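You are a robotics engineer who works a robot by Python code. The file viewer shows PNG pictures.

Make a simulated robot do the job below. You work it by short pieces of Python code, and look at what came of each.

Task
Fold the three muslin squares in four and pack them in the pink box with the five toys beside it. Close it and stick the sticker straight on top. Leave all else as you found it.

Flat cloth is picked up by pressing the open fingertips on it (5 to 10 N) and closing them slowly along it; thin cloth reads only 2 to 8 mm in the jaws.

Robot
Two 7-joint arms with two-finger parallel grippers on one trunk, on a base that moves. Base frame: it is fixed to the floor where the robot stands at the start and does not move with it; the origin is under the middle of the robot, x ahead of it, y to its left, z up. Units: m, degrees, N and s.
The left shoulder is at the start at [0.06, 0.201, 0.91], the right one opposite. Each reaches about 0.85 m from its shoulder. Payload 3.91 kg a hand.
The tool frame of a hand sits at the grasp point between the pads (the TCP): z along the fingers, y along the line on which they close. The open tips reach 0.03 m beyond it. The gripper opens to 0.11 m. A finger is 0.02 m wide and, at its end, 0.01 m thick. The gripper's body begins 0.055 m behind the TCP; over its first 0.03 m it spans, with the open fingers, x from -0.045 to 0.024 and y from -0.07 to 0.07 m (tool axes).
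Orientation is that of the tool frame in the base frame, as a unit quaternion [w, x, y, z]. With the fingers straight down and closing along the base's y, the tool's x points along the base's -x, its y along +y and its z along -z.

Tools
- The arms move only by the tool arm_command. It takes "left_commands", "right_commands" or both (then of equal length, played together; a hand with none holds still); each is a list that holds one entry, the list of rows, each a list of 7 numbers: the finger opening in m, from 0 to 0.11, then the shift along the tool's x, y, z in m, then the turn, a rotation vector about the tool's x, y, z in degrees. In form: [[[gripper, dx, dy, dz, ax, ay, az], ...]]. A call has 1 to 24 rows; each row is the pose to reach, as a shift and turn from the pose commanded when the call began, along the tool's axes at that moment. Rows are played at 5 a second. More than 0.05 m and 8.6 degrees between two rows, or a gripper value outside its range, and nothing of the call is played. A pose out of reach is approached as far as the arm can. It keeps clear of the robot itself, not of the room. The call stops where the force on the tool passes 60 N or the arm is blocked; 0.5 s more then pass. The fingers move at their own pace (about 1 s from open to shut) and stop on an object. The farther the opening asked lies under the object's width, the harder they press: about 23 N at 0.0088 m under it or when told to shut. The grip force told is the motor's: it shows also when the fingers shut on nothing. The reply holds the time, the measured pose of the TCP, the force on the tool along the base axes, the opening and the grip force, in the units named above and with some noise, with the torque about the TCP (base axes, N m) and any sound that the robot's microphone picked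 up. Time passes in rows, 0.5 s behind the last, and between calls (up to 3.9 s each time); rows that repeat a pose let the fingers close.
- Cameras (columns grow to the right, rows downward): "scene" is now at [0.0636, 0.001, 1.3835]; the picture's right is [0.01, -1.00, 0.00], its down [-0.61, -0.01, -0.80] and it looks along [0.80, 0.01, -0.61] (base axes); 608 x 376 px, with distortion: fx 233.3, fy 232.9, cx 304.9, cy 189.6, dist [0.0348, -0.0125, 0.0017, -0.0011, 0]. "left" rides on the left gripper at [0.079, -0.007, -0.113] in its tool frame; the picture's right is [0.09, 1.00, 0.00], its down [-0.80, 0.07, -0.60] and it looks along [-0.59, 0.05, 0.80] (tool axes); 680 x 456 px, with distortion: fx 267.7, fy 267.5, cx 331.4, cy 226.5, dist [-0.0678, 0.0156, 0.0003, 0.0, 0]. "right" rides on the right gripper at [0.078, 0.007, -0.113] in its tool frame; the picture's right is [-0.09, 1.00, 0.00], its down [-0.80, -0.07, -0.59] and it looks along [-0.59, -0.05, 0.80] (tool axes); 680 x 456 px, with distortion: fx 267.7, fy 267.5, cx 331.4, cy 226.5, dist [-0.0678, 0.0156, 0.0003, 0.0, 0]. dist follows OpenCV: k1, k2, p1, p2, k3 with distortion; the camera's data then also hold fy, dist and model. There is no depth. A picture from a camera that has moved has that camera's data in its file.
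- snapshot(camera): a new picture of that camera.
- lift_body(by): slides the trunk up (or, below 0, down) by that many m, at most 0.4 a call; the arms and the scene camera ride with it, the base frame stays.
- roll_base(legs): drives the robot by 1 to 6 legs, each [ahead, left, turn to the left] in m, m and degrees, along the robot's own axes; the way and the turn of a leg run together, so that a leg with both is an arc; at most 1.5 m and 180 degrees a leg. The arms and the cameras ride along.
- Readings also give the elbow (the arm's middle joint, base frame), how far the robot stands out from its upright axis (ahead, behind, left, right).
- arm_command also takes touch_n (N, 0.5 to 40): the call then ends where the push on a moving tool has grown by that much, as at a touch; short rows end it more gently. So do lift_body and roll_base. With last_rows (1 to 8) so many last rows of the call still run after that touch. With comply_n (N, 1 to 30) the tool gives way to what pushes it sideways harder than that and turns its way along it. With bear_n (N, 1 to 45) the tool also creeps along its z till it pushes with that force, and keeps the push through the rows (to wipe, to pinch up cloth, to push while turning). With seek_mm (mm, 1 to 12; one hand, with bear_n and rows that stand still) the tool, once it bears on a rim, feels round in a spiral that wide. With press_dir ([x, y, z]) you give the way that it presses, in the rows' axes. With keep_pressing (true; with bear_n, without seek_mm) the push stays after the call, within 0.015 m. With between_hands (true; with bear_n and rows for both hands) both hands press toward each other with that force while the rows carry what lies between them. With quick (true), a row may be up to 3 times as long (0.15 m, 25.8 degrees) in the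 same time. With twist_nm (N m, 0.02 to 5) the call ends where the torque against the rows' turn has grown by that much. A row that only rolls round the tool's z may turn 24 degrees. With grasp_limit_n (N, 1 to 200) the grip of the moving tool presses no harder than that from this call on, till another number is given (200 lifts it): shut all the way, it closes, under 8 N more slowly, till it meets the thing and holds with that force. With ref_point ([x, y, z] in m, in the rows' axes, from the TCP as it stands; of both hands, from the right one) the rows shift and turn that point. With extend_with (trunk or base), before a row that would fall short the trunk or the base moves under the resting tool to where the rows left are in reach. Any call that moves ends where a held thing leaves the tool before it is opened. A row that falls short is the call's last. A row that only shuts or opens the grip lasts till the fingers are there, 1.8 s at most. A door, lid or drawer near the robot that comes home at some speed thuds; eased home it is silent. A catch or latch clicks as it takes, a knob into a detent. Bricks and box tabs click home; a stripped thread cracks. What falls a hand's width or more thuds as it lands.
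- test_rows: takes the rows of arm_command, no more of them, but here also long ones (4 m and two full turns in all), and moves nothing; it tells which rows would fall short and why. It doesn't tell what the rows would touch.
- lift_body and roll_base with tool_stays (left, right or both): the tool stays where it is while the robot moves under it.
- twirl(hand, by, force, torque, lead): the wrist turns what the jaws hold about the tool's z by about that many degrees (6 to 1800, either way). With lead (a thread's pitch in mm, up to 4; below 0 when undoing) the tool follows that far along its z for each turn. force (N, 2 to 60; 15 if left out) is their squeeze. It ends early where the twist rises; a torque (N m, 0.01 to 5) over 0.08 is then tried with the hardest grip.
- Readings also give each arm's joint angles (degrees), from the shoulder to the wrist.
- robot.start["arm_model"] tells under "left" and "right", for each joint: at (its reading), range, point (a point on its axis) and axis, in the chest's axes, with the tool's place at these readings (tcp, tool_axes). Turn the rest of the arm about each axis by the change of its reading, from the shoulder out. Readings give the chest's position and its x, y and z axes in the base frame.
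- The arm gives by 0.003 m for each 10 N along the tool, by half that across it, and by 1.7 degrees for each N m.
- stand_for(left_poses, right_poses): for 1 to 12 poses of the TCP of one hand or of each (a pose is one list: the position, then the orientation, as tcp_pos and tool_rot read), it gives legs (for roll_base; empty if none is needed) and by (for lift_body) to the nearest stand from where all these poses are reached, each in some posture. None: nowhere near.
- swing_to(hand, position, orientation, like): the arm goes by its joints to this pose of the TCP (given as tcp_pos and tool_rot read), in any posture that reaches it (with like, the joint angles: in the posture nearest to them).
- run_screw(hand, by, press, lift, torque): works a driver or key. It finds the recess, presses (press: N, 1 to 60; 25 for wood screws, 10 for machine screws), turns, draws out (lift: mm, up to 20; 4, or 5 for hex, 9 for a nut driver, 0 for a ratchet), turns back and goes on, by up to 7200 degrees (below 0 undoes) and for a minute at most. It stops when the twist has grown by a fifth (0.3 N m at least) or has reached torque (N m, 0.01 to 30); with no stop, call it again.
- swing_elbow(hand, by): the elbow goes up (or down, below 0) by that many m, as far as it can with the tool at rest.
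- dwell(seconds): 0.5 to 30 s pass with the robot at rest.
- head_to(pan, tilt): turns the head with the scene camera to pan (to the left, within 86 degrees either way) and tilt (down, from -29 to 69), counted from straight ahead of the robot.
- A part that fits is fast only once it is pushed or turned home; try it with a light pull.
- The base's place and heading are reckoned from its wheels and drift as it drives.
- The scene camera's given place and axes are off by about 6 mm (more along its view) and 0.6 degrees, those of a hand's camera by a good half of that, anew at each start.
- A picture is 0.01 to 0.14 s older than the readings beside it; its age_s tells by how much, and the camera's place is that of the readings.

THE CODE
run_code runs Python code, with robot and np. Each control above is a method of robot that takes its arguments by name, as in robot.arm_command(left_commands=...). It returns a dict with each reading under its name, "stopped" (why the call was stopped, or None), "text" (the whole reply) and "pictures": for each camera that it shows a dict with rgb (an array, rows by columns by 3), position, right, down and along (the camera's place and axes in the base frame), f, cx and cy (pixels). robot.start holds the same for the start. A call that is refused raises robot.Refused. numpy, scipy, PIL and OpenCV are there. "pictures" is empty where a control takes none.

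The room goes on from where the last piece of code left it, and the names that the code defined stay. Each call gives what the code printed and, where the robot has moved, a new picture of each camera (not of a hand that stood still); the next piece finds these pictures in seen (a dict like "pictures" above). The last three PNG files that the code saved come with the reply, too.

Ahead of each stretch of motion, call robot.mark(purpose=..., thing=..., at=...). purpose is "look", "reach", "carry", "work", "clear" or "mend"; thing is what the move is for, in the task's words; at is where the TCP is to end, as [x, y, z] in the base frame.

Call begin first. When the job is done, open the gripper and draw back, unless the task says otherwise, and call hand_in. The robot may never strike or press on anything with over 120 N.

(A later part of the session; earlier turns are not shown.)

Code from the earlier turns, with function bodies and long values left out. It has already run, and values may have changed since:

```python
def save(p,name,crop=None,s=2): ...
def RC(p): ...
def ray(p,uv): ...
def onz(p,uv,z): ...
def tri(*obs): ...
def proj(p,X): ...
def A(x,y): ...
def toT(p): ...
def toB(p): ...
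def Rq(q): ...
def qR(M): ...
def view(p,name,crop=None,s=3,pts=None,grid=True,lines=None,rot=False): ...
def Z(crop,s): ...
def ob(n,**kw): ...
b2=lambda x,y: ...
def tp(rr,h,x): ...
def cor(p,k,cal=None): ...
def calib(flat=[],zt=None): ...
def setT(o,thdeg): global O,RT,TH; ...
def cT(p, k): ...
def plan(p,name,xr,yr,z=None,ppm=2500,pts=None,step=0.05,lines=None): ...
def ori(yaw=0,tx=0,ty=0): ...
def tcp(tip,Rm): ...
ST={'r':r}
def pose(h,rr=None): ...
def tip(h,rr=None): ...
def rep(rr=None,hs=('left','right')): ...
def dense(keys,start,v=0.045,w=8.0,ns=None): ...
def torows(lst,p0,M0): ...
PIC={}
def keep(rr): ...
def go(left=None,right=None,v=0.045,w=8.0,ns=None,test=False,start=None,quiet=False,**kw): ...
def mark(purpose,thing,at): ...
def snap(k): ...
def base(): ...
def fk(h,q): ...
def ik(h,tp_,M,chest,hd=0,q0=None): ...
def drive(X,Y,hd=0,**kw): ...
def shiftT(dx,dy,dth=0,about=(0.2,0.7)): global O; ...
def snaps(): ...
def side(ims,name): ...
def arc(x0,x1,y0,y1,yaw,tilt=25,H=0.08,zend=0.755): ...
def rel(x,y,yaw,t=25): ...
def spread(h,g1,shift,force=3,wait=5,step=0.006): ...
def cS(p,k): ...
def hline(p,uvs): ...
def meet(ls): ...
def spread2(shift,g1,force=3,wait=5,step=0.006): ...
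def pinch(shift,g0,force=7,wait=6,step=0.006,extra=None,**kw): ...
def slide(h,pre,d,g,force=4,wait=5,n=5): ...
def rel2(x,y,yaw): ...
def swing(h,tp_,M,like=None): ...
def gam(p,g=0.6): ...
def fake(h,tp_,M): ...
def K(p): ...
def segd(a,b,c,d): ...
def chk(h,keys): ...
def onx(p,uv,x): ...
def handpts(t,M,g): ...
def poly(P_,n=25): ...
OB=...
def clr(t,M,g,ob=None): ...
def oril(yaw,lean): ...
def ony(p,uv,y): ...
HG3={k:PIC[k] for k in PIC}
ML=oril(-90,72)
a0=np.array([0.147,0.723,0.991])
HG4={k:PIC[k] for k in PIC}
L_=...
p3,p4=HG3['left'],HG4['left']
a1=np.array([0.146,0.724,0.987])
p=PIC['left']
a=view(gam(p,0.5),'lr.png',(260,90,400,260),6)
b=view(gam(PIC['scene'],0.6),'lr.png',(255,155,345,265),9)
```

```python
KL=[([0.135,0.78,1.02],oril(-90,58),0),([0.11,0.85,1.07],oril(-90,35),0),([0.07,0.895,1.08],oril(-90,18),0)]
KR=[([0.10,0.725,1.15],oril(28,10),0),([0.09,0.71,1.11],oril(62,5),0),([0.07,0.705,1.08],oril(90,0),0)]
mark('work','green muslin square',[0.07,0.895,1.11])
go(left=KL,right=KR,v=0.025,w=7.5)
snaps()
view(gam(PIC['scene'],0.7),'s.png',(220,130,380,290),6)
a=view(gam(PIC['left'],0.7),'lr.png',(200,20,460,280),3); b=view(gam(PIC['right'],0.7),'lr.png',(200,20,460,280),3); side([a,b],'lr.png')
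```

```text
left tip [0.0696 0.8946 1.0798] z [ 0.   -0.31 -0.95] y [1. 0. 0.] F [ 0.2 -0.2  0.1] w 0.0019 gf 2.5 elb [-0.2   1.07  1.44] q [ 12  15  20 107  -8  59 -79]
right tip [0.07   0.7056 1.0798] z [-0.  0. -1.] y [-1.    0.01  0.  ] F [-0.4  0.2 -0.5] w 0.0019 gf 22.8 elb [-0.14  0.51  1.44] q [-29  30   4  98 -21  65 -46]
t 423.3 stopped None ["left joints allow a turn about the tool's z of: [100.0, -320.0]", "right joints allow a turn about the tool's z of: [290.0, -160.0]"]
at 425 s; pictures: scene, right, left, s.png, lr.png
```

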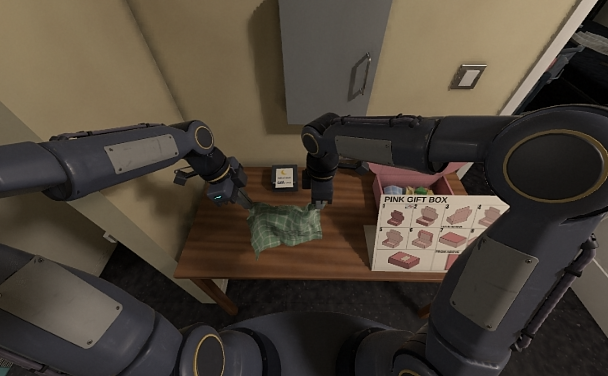

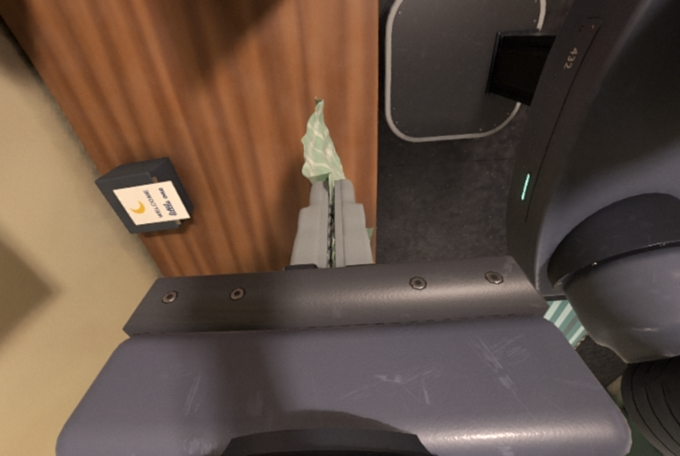

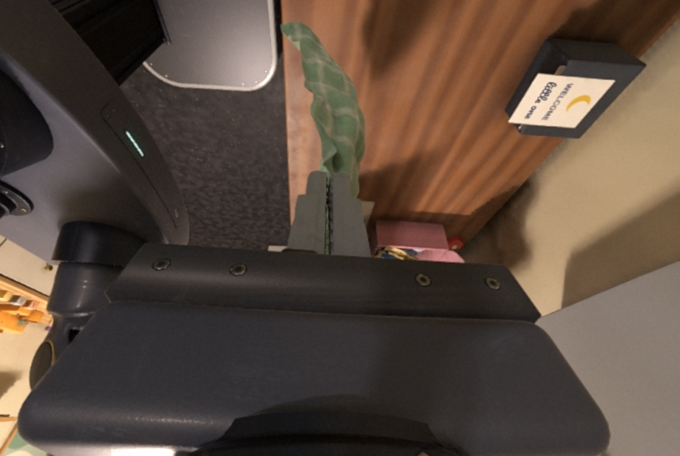

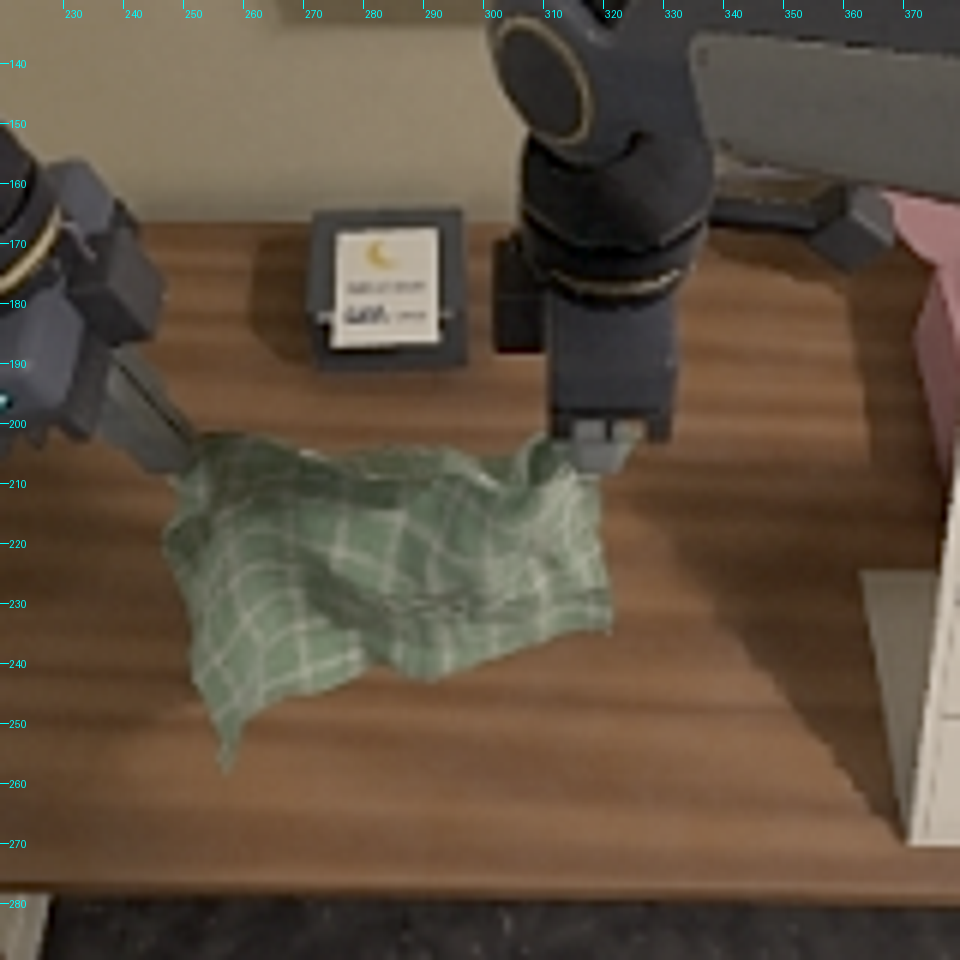

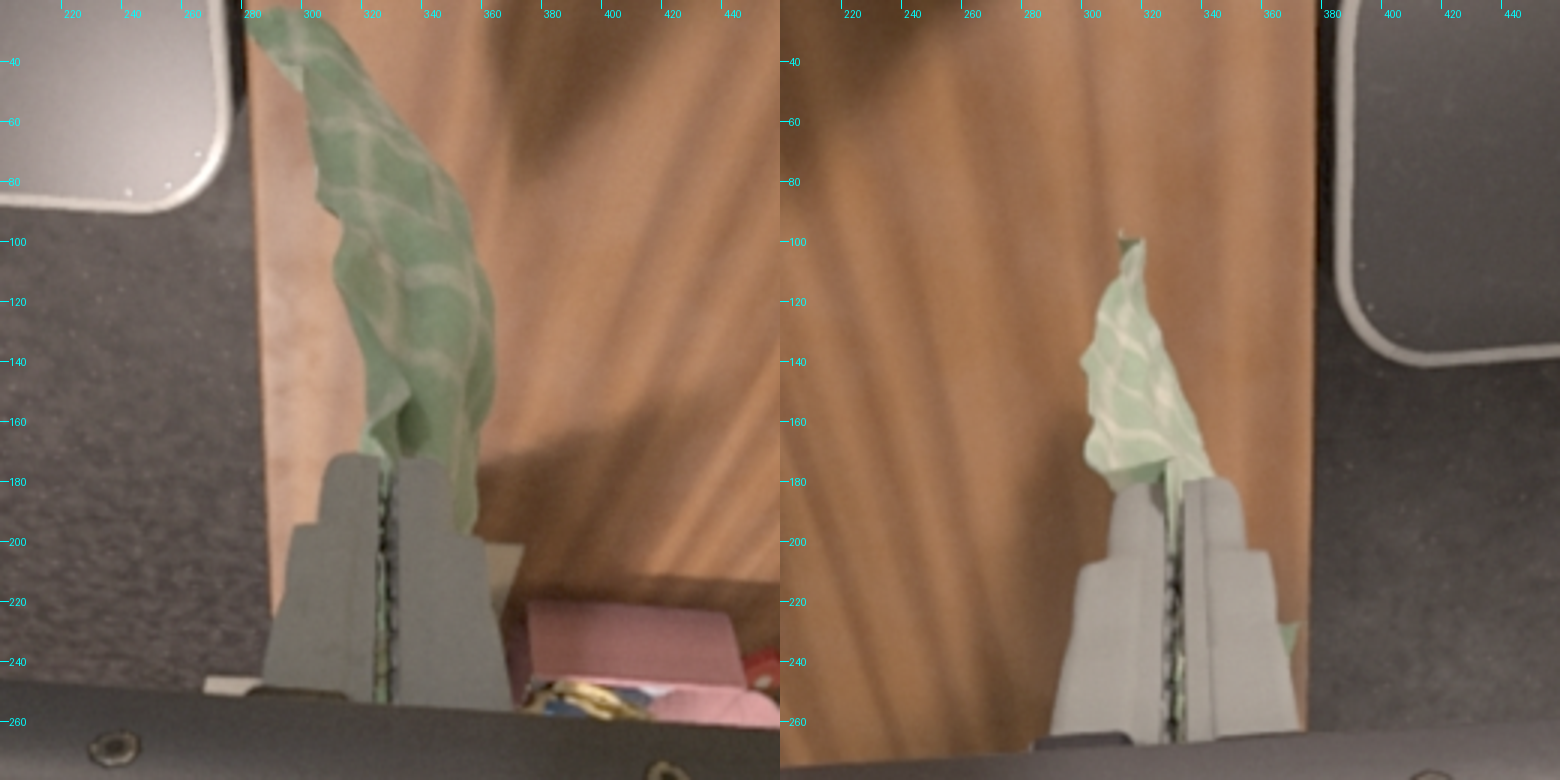

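```python
YC=0.80; HS=0.114
def two(x,z,tx=0,g=0,hs=None,dx=0): 
    hs=hs or HS
    return ([x+dx,YC+hs,z],ori(-90,tx),g),([x-dx,YC-hs,z],ori(90,tx),g)
def go2(seq,**kw): return go(left=[a for a,b in seq],right=[b for a,b in seq],**kw)
seq=[two(-0.02,1.06,hs=0.108),two(-0.06,0.98),two(-0.06,0.90)]
chk('left',[a for a,b in seq]); chk('right',[b for a,b in seq]); print([clr(*b,ob={'card':OB['card']}) for a,b in seq])
mark('work','green muslin square',[-0.06,YC,0.93])
go2(seq,v=0.03)
snaps()
view(gam(PIC['scene'],0.7),'s.png',(210,200,380,350),6)
a=view(gam(PIC['left'],0.7),'lr.png',(200,20,460,280),3); b=view(gam(PIC['right'],0.7),'lr.png',(200,20,460,280),3); side([a,b],'lr.png')
```

```text
[-0.02   0.908  1.06 ] [-16.   6.   1. 124. -23.  58. -59.] err 0.0 elb [-0.25  1.04  1.46] card-forearm 0.53
[-0.06   0.914  0.98 ] [-12.  12.  -0. 138. -32.  39. -51.] err 0.0 elb [-0.21  1.04  1.46] card-forearm 0.513
[-0.06   0.914  0.9  ] [ -6.  30.  -1. 140. -59.  23. -27.] err 0.0 elb [-0.12  1.02  1.42] card-forearm 0.487
[-0.02   0.692  1.06 ] [-37.  20.   0. 117. -19.  57. -40.] err 0.0 elb [-0.19  0.49  1.46] card-forearm 0.389
[-0.06   0.686  0.98 ] [-37.  27.  -0. 129. -25.  39. -31.] err 0.0 elb [-0.16  0.52  1.46] card-forearm 0.356
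[-0.06   0.686  0.9  ] [-33.  42.  -1. 131. -43.  24. -15.] err 0.0 elb [-0.09  0.56  1.42] card-forearm 0.317
[({'card': 0.245}, 1.06, 0.055), ({'card': 0.23}, 0.98, 0.015), ({'card': 0.202}, 0.9, 0.015)]
left tip [-0.0602  0.9142  0.9002] z [-0. -0. -1.] y [ 1.   -0.01 -0.  ] F [ 0.   0.1 -0.1] w 0.0019 gf 2.1 elb [-0.12  1.03  1.42] q [ -2  30   4 140 -62  25 -25]
right tip [-0.0601  0.6853  0.8999] z [ 0. -0. -1.] y [-1.   -0.01 -0.  ] F [-0.2  0.4 -0.6] w 0.0019 gf 22.7 elb [-0.1   0.58  1.42] q [-37  42  -5 132 -38  22 -20]
t 427.6 stopped None ["left joints allow a turn about the tool's z of: [160.0, -320.0]", "right joints allow a turn about the tool's z of: [290.0, -180.0]"]
at 429 s; pictures: scene, right, left, s.png, lr.png
```

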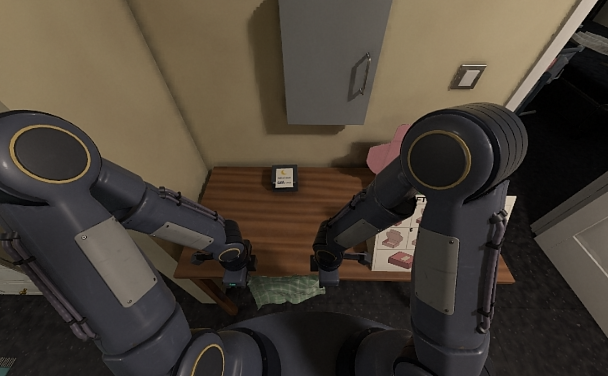

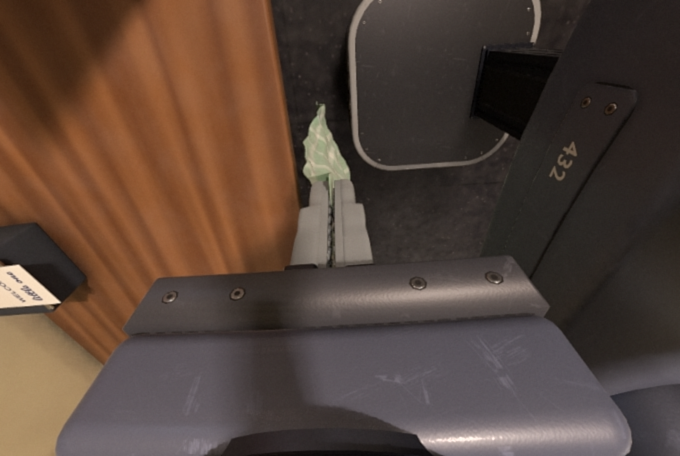

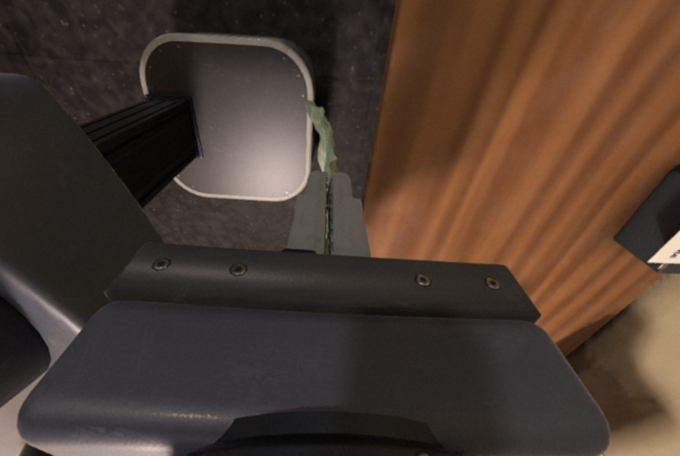

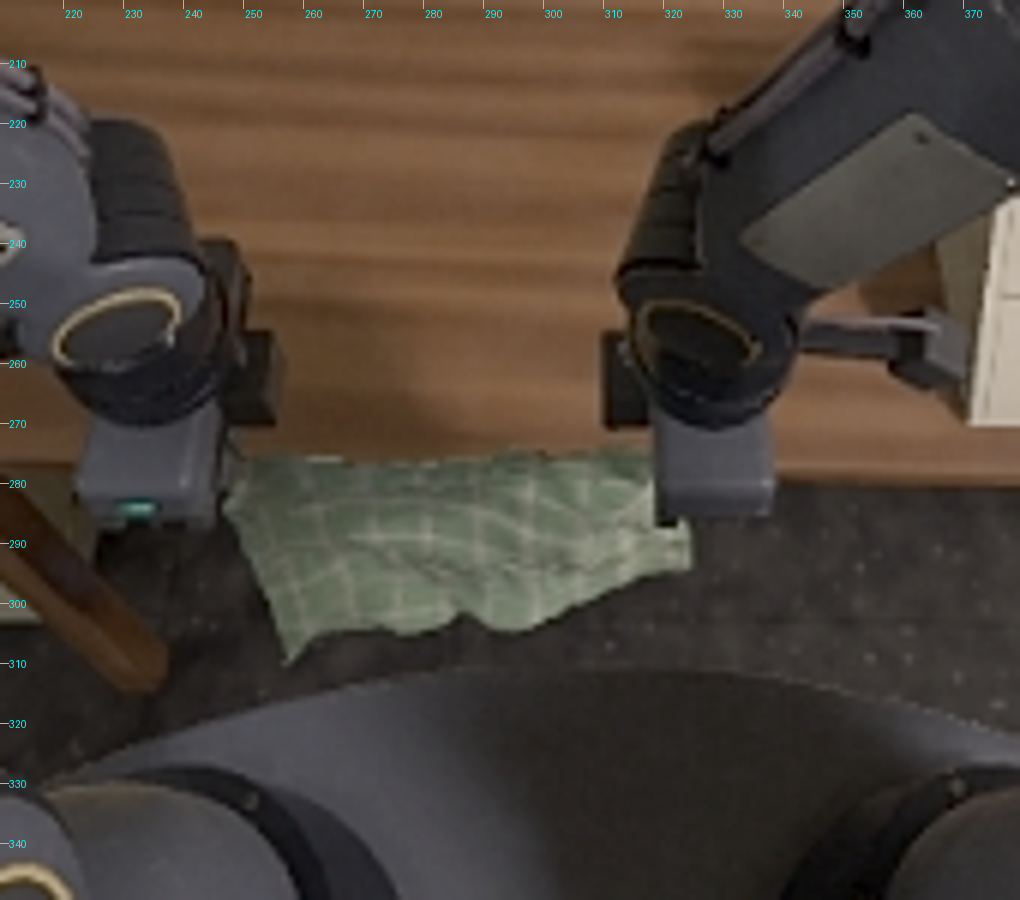

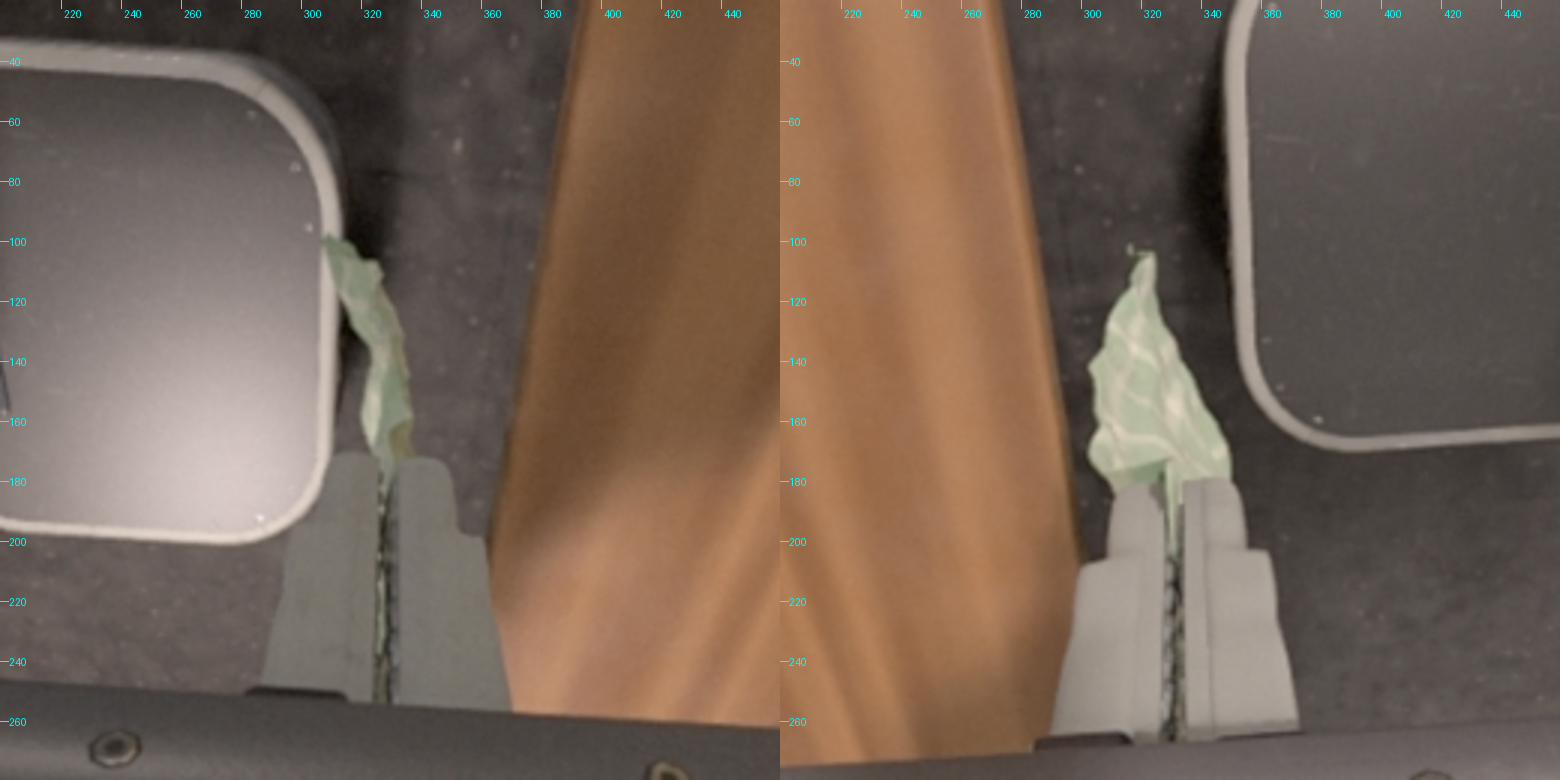

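```python
seq=[two(0.0,0.865),two(0.10,0.835,-5),two(0.19,0.825,-8),two(0.25,0.825,-8)]
chk('left',[a for a,b in seq]); chk('right',[b for a,b in seq]); print([clr(*b,ob={'card':OB['card'],'wall':OB['wall']}) for a,b in seq])
mark('work','green muslin square',[0.25,YC,0.855])
go2(seq,v=[0.022,0.022,0.02,0.015])
snaps()
a=plan(gam(PIC['scene'],0.7),None,(-0.05,0.33),(0.6,1.0),ppm=1900,step=0.02); b=plan(gam(PIC['left'],0.7),None,(-0.05,0.33),(0.6,1.0),ppm=1900,step=0.02); side([a,b],'p.png')
plan(gam(PIC['right'],0.7),'p2.png',(-0.05,0.33),(0.6,1.0),ppm=1900,step=0.02)
```

```text
[0.    0.914 0.865] [ -1.  40.   0. 128. -59.  24. -31.] err 0.0 elb [-0.06  1.02  1.39] card-forearm 0.454
[0.1   0.914 0.835] [  1.  53.   1. 102. -37.  37. -58.] err 0.0 elb [-0.01  1.01  1.33] card-forearm 0.42
[0.19  0.914 0.825] [  1.  64.   0.  76. -26.  52. -71.] err 0.0 elb [0.02 0.99 1.28] card-forearm 0.421
[0.25  0.914 0.825] [  1.  72.   0.  57. -23.  62. -77.] err 0.0 elb [0.04 0.98 1.24] card-forearm 0.433
[0.    0.686 0.865] [-25.  50.  -1. 121. -46.  25. -21.] err 0.0 elb [-0.05  0.56  1.38] card-forearm 0.264
[0.1   0.686 0.835] [-16.  61.   1.  96. -30.  38. -47.] err 0.0 elb [0.   0.55 1.33] card-forearm 0.199
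[0.19  0.686 0.825] [-12.  71.   0.  70. -22.  54. -61.] err 0.0 elb [0.03 0.56 1.27] card-forearm 0.184
[0.25  0.686 0.825] [-11.  79.   0.  49. -20.  65. -67.] err 0.0 elb [0.04 0.57 1.22] card-forearm 0.182
[({'card': 0.143, 'wall': 0.31}, 0.865, 0.075), ({'card': 0.083, 'wall': 0.229}, 0.834, 0.188), ({'card': 0.087, 'wall': 0.201}, 0.823, 0.285), ({'card': 0.117, 'wall': 0.201}, 0.823, 0.345)]
left tip [0.2504 0.9163 0.8256] z [-0.13  0.   -0.99] y [ 0.99  0.   -0.13] F [ 0.4 -0.2  0.1] w 0.0019 gf 1.9 elb [0.03 1.02 1.23] q [  8  72  17  58 -40  65 -69]
right tip [0.2506 0.6869 0.8249] z [-0.13  0.   -0.99] y [-0.99  0.01  0.13] F [-0.   0.4 -0.3] w 0.0019 gf 23.0 elb [0.05 0.56 1.22] q [ -8  78   7  51 -28  65 -63]
t 433.7 stopped None ["left joints allow a turn about the tool's z of: [110.0, -270.0]", "right joints allow a turn about the tool's z of: [260.0, -120.0]"]
at 434 s; pictures: scene, right, left, p.png, p2.png
```

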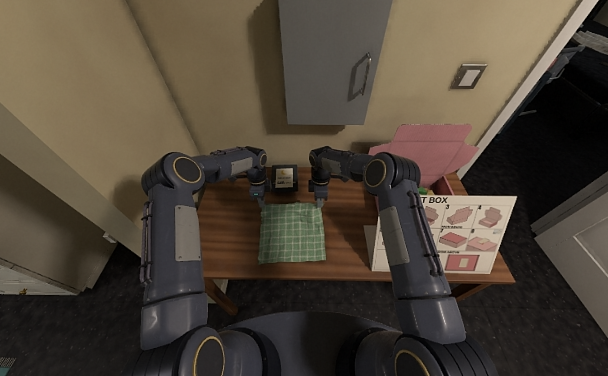

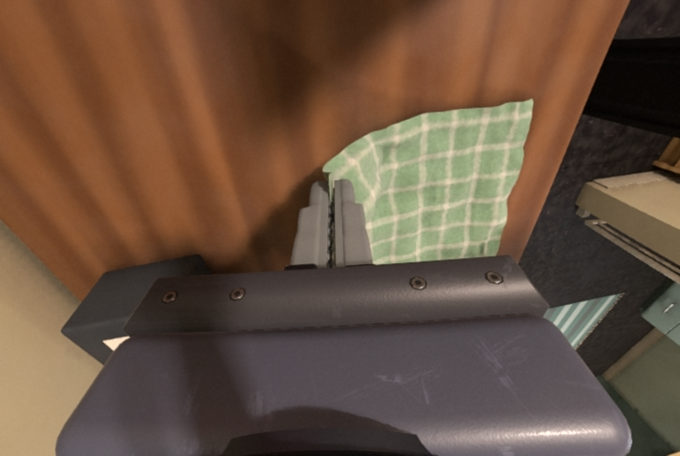

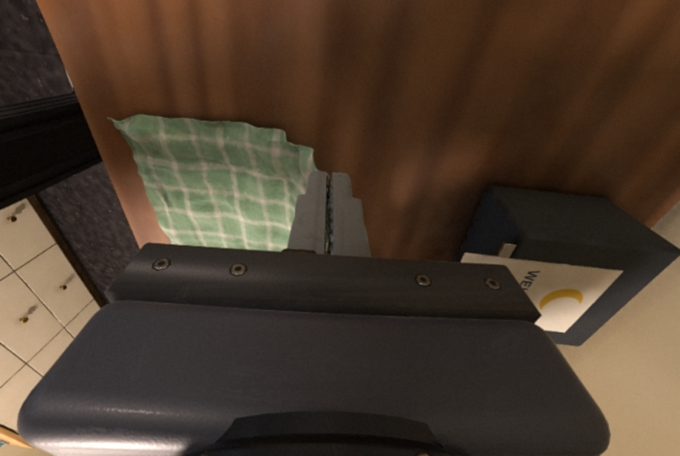

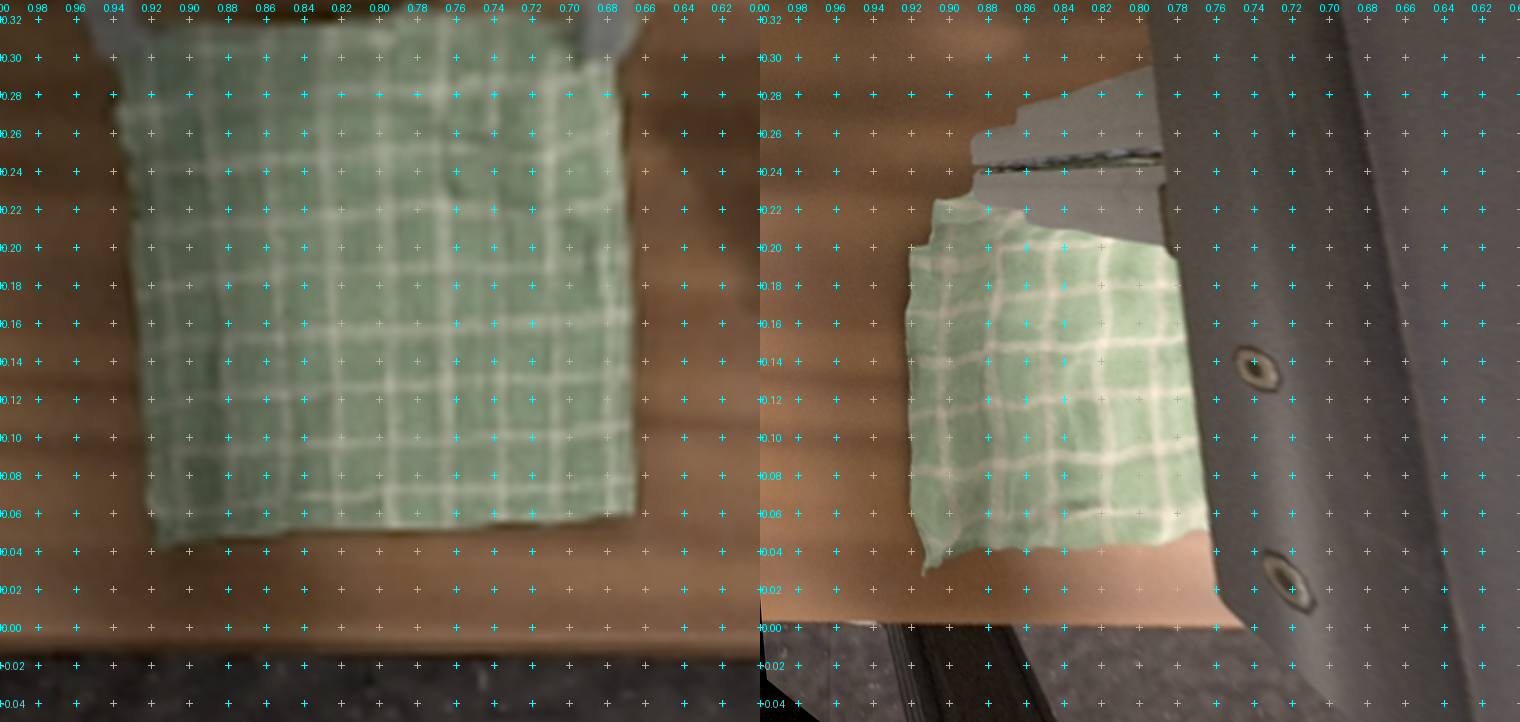

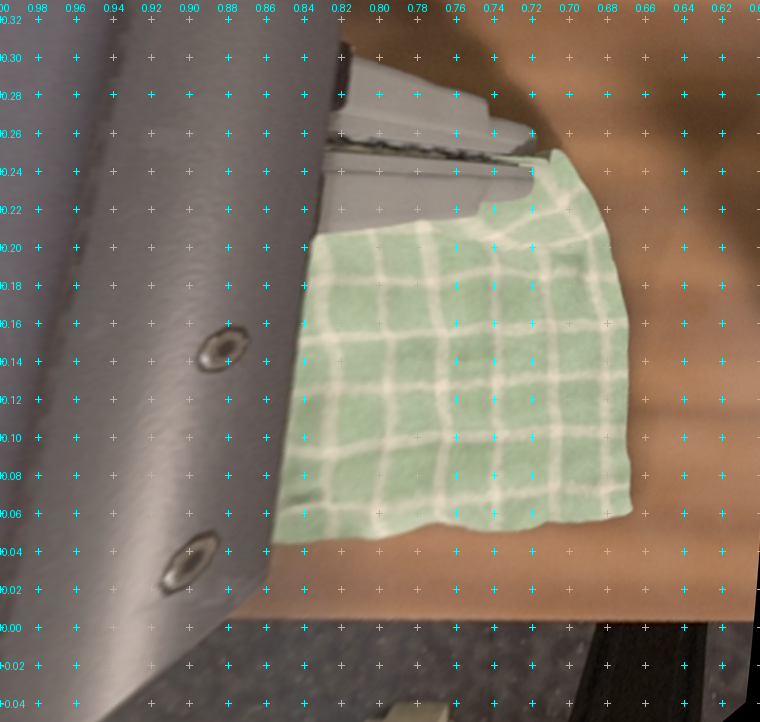

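```python
yl,yr=0.910,0.681
KL=[([0.18,0.913,0.858],ori(-90,-3),0),([0.112,0.911,0.845],ori(-90,3),0),([0.07,yl,0.80],ori(-90,7),0),([0.054,yl,0.758],ori(-90,9),0)]
KR=[([0.19,0.684,0.846],ori(90,-3),0),([0.135,0.682,0.83],ori(90,3),0),([0.10,yr,0.795],ori(90,7),0),([0.086,yr,0.758],ori(90,9),0)]
mark('work','green muslin square',[0.07,0.795,0.788])
go(left=KL,right=KR,v=[0.02,0.02,0.018,0.013])
snaps()
a=plan(gam(PIC['left'],0.7),None,(-0.02,0.24),(0.78,0.98),z=0.746,ppm=3500,step=0.02); b=plan(gam(PIC['right'],0.7),None,(-0.02,0.24),(0.61,0.81),z=0.746,ppm=3500,step=0.02); side([a,b],'p.png')
plan(gam(PIC['scene'],0.7),'p2.png',(-0.05,0.25),(0.6,1.0),ppm=2500,step=0.02)
```

```text
left tip [0.0545 0.9093 0.7585] z [ 0.15  0.   -0.99] y [0.99 0.   0.15] F [ 0.5 -0.1  0.4] w 0.0019 gf 2.2 elb [-0.01  0.8   1.28] q [-33  76 -42 118 -62 -21 -10]
right tip [0.0856 0.6802 0.7589] z [ 0.15  0.   -0.99] y [-0.99 -0.   -0.15] F [-0.2  0.2 -0.2] w 0.0019 gf 23.1 elb [-0.01  0.65  1.3 ] q [-32  72 -20 106 -42   5 -25]
t 437.3 stopped None ["left joints allow a turn about the tool's z of: [10.0, -360.0]", "right joints allow a turn about the tool's z of: [60.0, -180.0]"]
at 437 s; pictures: scene, right, left, p.png, p2.png
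```

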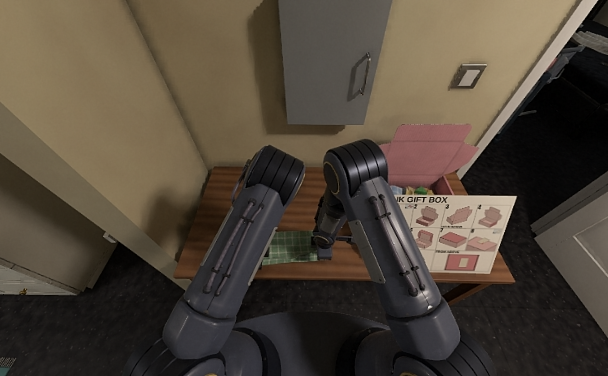

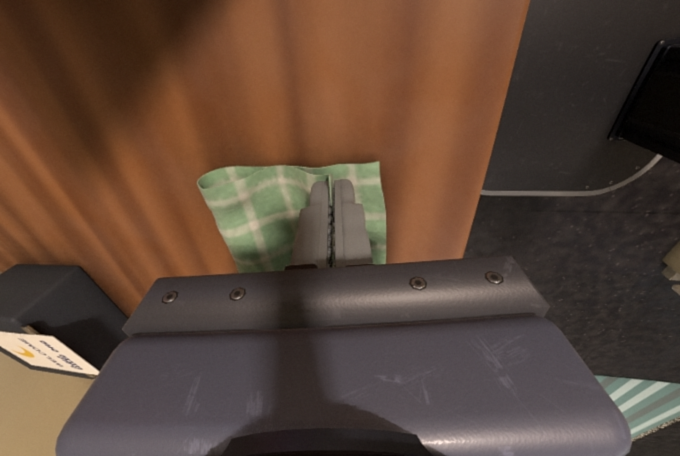

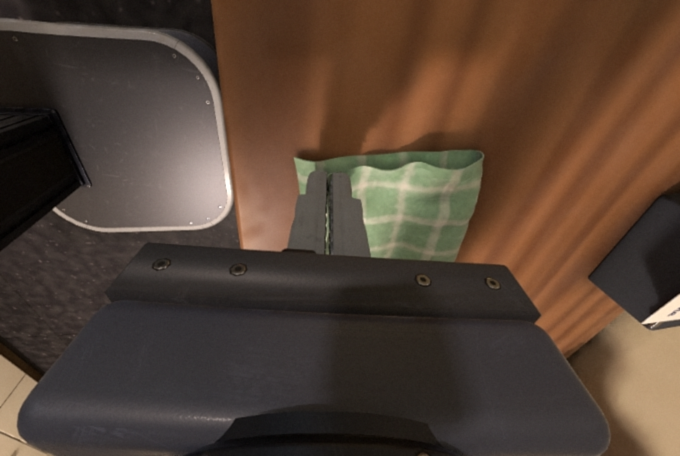

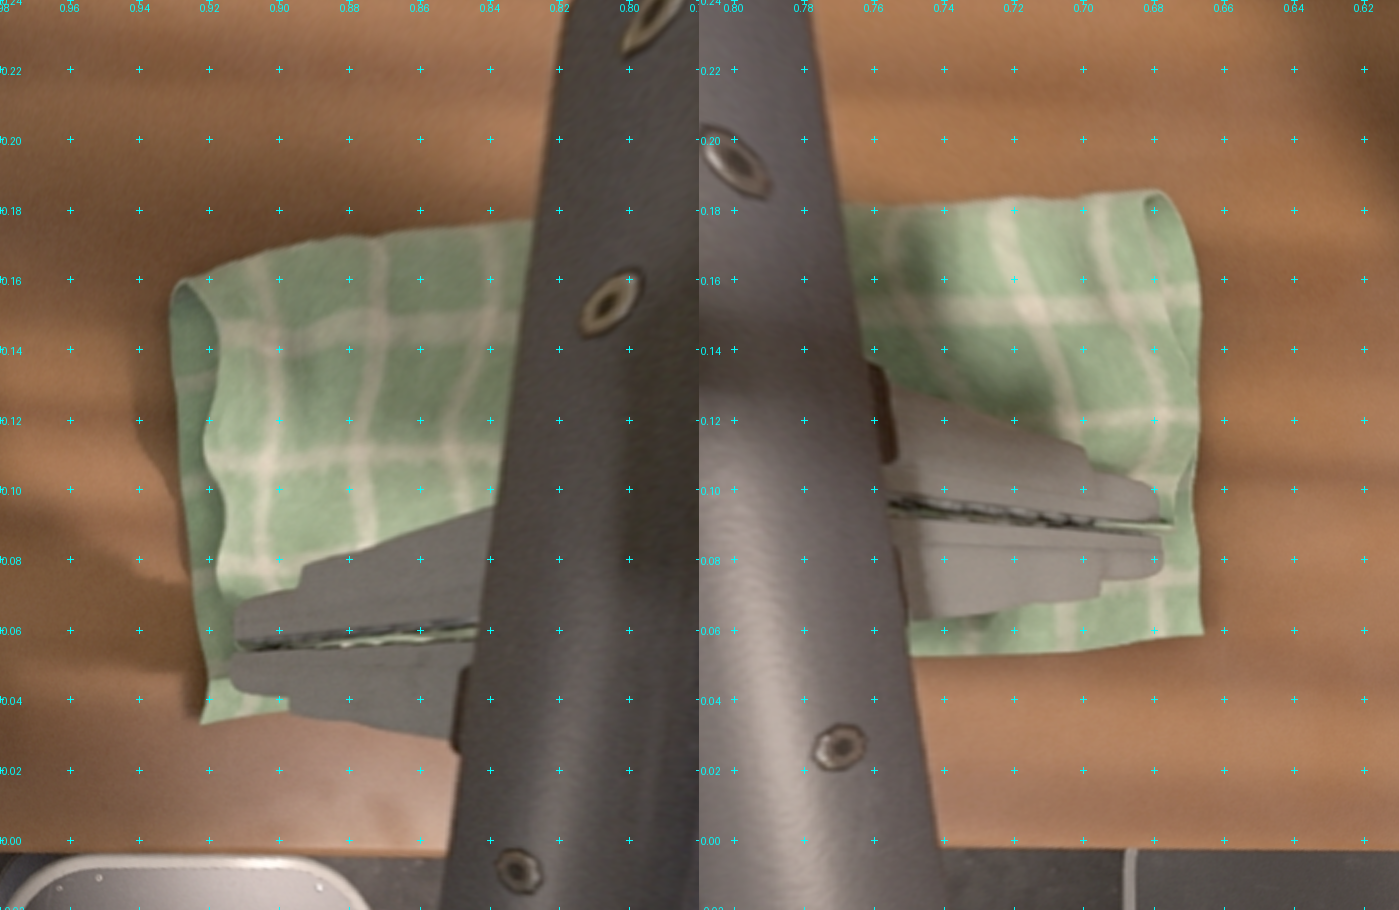

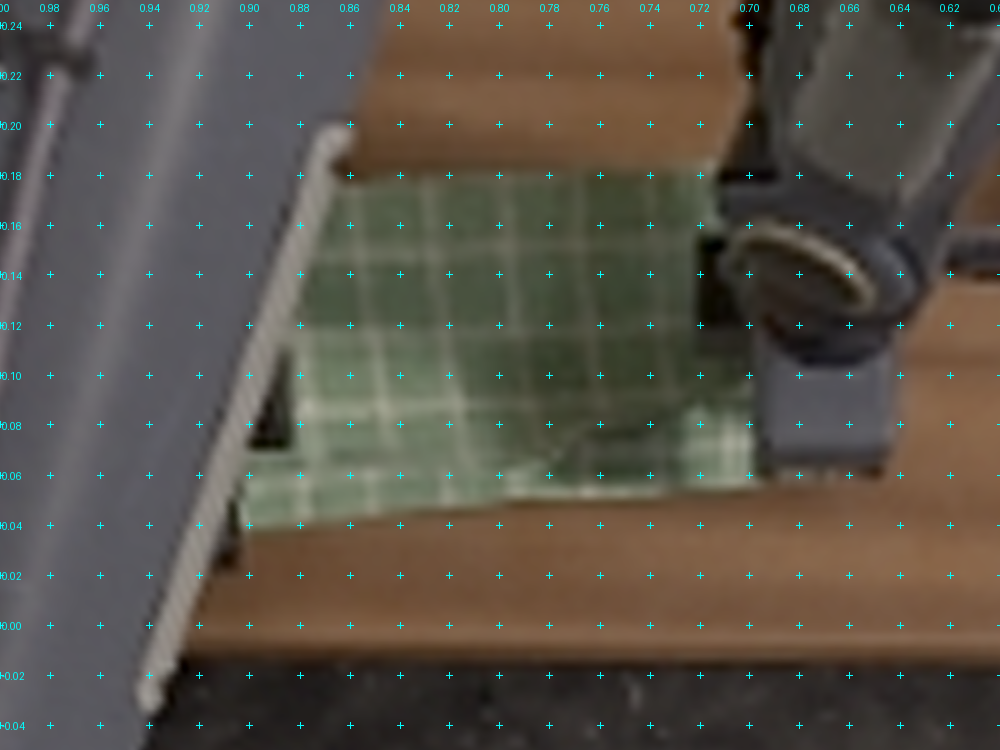

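```python
def rel3(x,y,yaw):
    return [((x-0.011,y,0.759),ori(yaw,7),0.026),((x-0.012,y,0.759),ori(yaw,5),0.028),((x-0.042,y,0.764),ori(yaw,-2),0.028),((x-0.035,y,0.80),ori(yaw,-8),0.03)]
KL=rel3(0.054,yl,-90); KR=rel3(0.086,yr,90)
go(left=KL,right=KR,v=[0.01,0.01,0.01,0.02],ns=[3,2,3,2],test=True);
```

```text
10 rows: every row is in reach
at 437 s; pictures: scene
```

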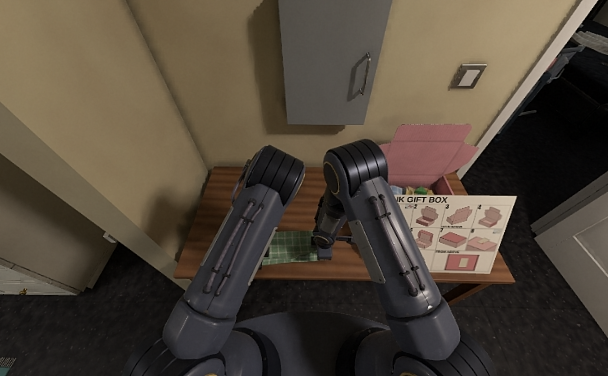

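```python
KL2=KL+[([0.09,0.96,0.86],ori(-80,-10),0.04),([0.15,1.02,0.90],ori(-60,-5),0.05)]
KR2=KR+[([0.09,0.682,0.83],ori(50,-8),0.04),([0.12,0.682,0.82],ori(0,0),0.046)]
mark('clear','green muslin square',[0.12,0.682,0.85])
go(left=KL2,right=KR2,v=[0.01,0.01,0.01,0.02,0.035,0.035],ns=[3,2,3,2,0,0])
snaps()
a=plan(gam(PIC['scene'],0.7),None,(-0.02,0.24),(0.63,0.96),z=0.746,ppm=2400,step=0.02); b=plan(gam(PIC['right'],0.7),None,(-0.02,0.24),(0.63,0.96),z=0.746,ppm=2400,step=0.02); side([a,b],'p.png')
```

```text
left tip [0.1494 1.0201 0.9001] z [-0.09  0.   -1.  ] y [ 0.86  0.5  -0.07] F [-0.1  0.3  0.1] w 0.0485 gf 0.1 elb [-0.01  0.82  1.3 ] q [ -31   70  -73   91 -128  -61   74]
right tip [0.1204 0.6824 0.8208] z [ 0.01  0.   -1.  ] y [0. 1. 0.] F [-0.1  0.4 -0.3] w 0.0463 gf 0.1 elb [-0.02  0.62  1.33] q [-29  64 -18  96  -6  28  25]
t 442.4 stopped None ["left joints allow a turn about the tool's z of: [270.0, -110.0]", "right joints allow a turn about the tool's z of: [100.0, -240.0]"]
at 442 s; pictures: scene, right, left, p.png
```

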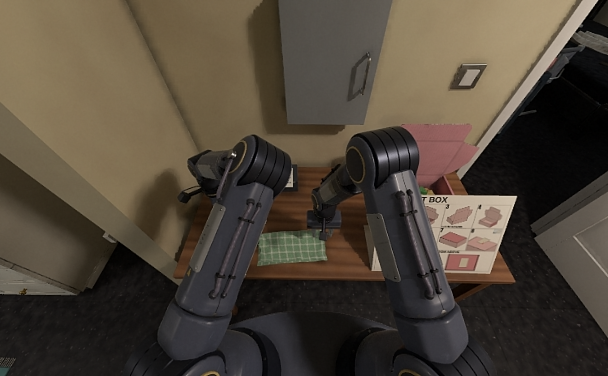

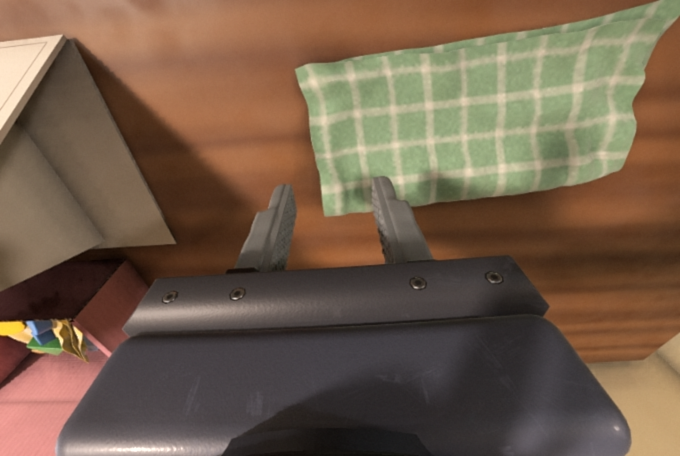

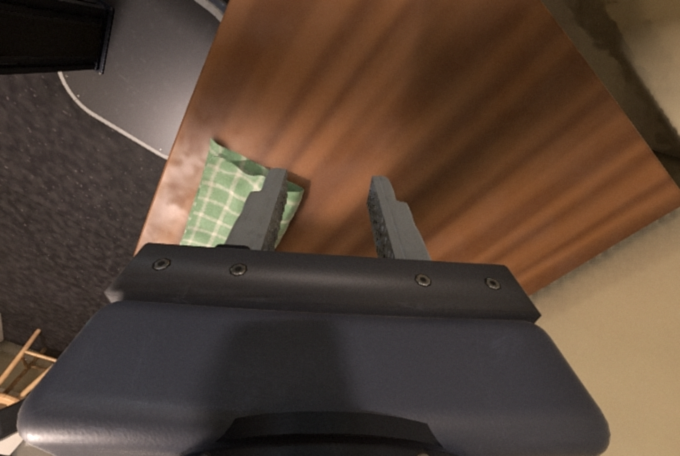

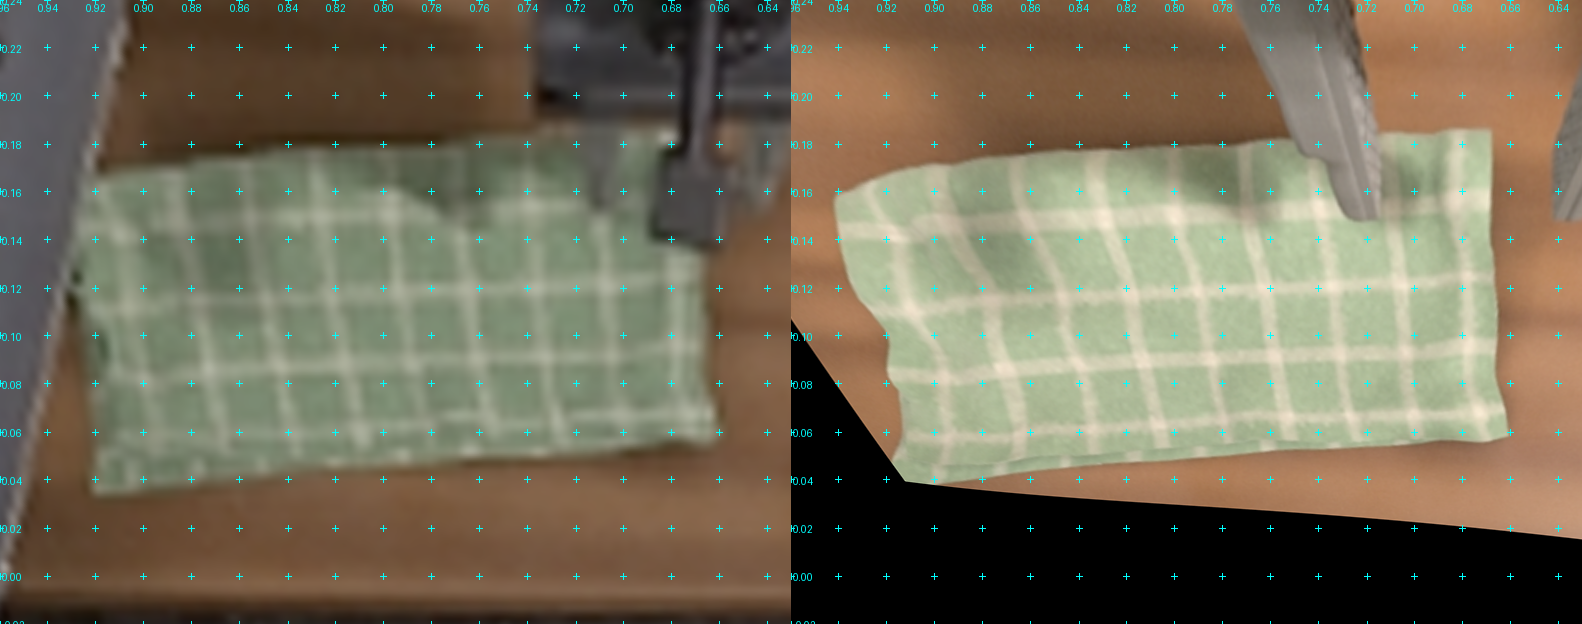

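```python
ch,hd=base(); q0=np.array(ST['r']['left_joint angles'])
for t,M in (([0.08,1.06,0.99],ori(-60)),([0.05,1.05,1.0],ori(-20))):
    q,e,pts=ik('left',t,M,ch,hd,[5,40,0,90,-25,55,-40]); print(q.round(),e)
    for s_ in np.linspace(0,1,9):
        a,b,p=fk('left',q0+(q-q0)*s_); tp_=a+ch+.03*b[:,2]; P_=handpts(tp_,b,0.05); print('  ',tp_.round(2),b[:,2].round(2),(p[3]+ch).round(2),P_.min(0).round(2),P_.max(0).round(2))
```

```text
[ 13.  22.  -0. 106. -26.  50. -57.] 9.410416617086487e-05
   [0.15 1.02 0.9 ] [-0.08  0.   -1.  ] [-0.01  0.82  1.3 ] [0.08 0.94 0.9 ] [0.25 1.12 1.18]
   [0.2  1.01 0.89] [ 0.2  -0.1  -0.98] [-0.01  0.86  1.32] [0.09 0.95 0.88] [0.27 1.13 1.17]
   [0.25 1.03 0.9 ] [ 0.43 -0.08 -0.9 ] [-0.01  0.91  1.34] [0.09 0.96 0.88] [0.28 1.14 1.17]
   [0.27 1.06 0.92] [ 0.56  0.03 -0.83] [-0.02  0.95  1.36] [0.07 0.98 0.9 ] [0.3  1.16 1.17]
   [0.26 1.1  0.93] [ 0.57  0.16 -0.8 ] [-0.04  0.98  1.37] [0.06 0.99 0.91] [0.29 1.18 1.18]
   [0.23 1.12 0.94] [ 0.48  0.26 -0.84] [-0.06  1.01  1.39] [0.06 1.01 0.92] [0.26 1.18 1.2 ]
   [0.18 1.13 0.95] [ 0.33  0.27 -0.9 ] [-0.09  1.04  1.4 ] [0.05 1.01 0.93] [0.23 1.18 1.22]
   [0.13 1.1  0.96] [ 0.16  0.17 -0.97] [-0.12  1.06  1.41] [0.03 1.   0.95] [0.2  1.18 1.25]
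   [0.08 1.06 0.99] [-0. -0. -1.] [-0.16  1.07  1.43] [-0.    0.98  0.99] [0.17 1.16 1.27]
[ 12.  17.  -0. 112. -26.  50. -16.] 0.00011637448881403381
   [0.15 1.02 0.9 ] [-0.08  0.   -1.  ] [-0.01  0.82  1.3 ] [0.08 0.94 0.9 ] [0.25 1.12 1.18]
   [0.2  1.01 0.89] [ 0.2  -0.1  -0.98] [-0.01  0.87  1.33] [0.09 0.95 0.89] [0.26 1.13 1.18]
   [0.24 1.03 0.9 ] [ 0.42 -0.09 -0.9 ] [-0.01  0.91  1.35] [0.08 0.96 0.89] [0.28 1.14 1.18]
   [0.25 1.06 0.92] [ 0.55  0.02 -0.83] [-0.03  0.95  1.37] [0.06 0.97 0.9 ] [0.28 1.15 1.18]
   [0.24 1.09 0.94] [ 0.57  0.15 -0.81] [-0.05  0.99  1.38] [0.05 0.98 0.92] [0.27 1.16 1.19]
   [0.21 1.12 0.95] [ 0.48  0.24 -0.84] [-0.08  1.02  1.4 ] [0.04 0.99 0.93] [0.23 1.17 1.21]
   [0.16 1.12 0.96] [ 0.33  0.25 -0.91] [-0.11  1.04  1.41] [0.01 0.99 0.94] [0.2  1.17 1.23]
   [0.11 1.09 0.97] [ 0.16  0.16 -0.97] [-0.15  1.06  1.43] [-0.02  0.98  0.97] [0.16 1.16 1.26]
   [0.05 1.05 1.  ] [-0. -0. -1.] [-0.19  1.07  1.44] [-0.05  0.96  1.  ] [0.12 1.13 1.28]
at 442 s; pictures: none, as the robot has not moved
```

```python
t,M=[-0.02,1.08,1.05],ori(-20)
q,e,pts=ik('left',t,M,ch,hd,[5,40,0,90,-25,55,-40])
print(max(handpts((lambda a,b,p:a+ch+.03*b[:,2])(*fk('left',q0+(q-q0)*s_)),fk('left',q0+(q-q0)*s_)[1],0.05)[:,1].max() for s_ in np.linspace(0,1,9)))
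mark('clear','green muslin square',tcp(t,M))
swing('left',t,M,q)
MS=ori(4.7); u=MS[:,1]*np.sign(MS[1,1]); g0=0.046
E=np.array([0.120,0.6672,0]); cS_=E+(g0/2-0.005)*u
mark('reach','green muslin square',cS_+[0,0,0.773])
rr=keep(robot.lift_body(by=-0.055)); rep(rr)
go(right=[(cS_+[0,0,0.752],MS,g0),(cS_+[0,0,0.7445],MS,g0)],v=[0.01,0.005])
snaps(); a=view(gam(PIC['right'],0.8),'lr.png',(230,60,450,270),3.5)
pinch({'right':[0,0,0]},g0,7,wait=6,step=0.006,extra={'right':u*g0/2})
snaps(); b=view(gam(PIC['right'],0.8),'lr.png',(230,60,450,270),3.5); side([a,b],'lr.png')
```

```text
1.2110207159540551
left tip [-0.0202  1.0798  1.0497] z [ 0. -0. -1.] y [ 0.34  0.94 -0.  ] F [ 0.2  0.2 -0.1] w 0.0485 gf 0.0 elb [-0.28  1.05  1.46] q [  9   0  -9 119 -23  56 -26]
t 445.6 stopped None []
left tip [-0.0202  1.0805  0.9954] z [ 0. -0. -1.] y [ 0.34  0.94 -0.  ] F [ 0.3 -0.4  0.2] w 0.0485 gf 0.0 elb [-0.28  1.05  1.4 ] q [  8   0 -10 119 -23  56 -26]
right tip [0.12   0.6823 0.7656] z [ 0.  0. -1.] y [0. 1. 0.] F [-0.2  0.5 -0.1] w 0.0463 gf 0.0 elb [-0.02  0.62  1.28] q [-29  64 -18  96  -6  28  25]
t 446.9 stopped None []
right tip [0.1182 0.6851 0.7446] z [ 0. -0. -1.] y [-0.08  1.   -0.  ] F [ 0.1  0.4 -0.1] w 0.0463 gf 0.1 elb [-0.01  0.62  1.26] q [-28  67 -17  95  -8  26  22]
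t 447.9 stopped None ["right joints allow a turn about the tool's z of: [200.0, -240.0]"]
right tip [0.1176 0.7079 0.7414] z [ 0.  0. -1.] y [-0.08  1.    0.  ] F [ 0.2 -1.7  7.4] w 0.0058 gf 3.9 elb [-0.01  0.64  1.25] q [-30  69 -16  93  -7  27  24]
t 451.1 stopped None ["right joints allow a turn about the tool's z of: [200.0, -240.0]"]
at 451 s; pictures: scene, right, left, lr.png
```

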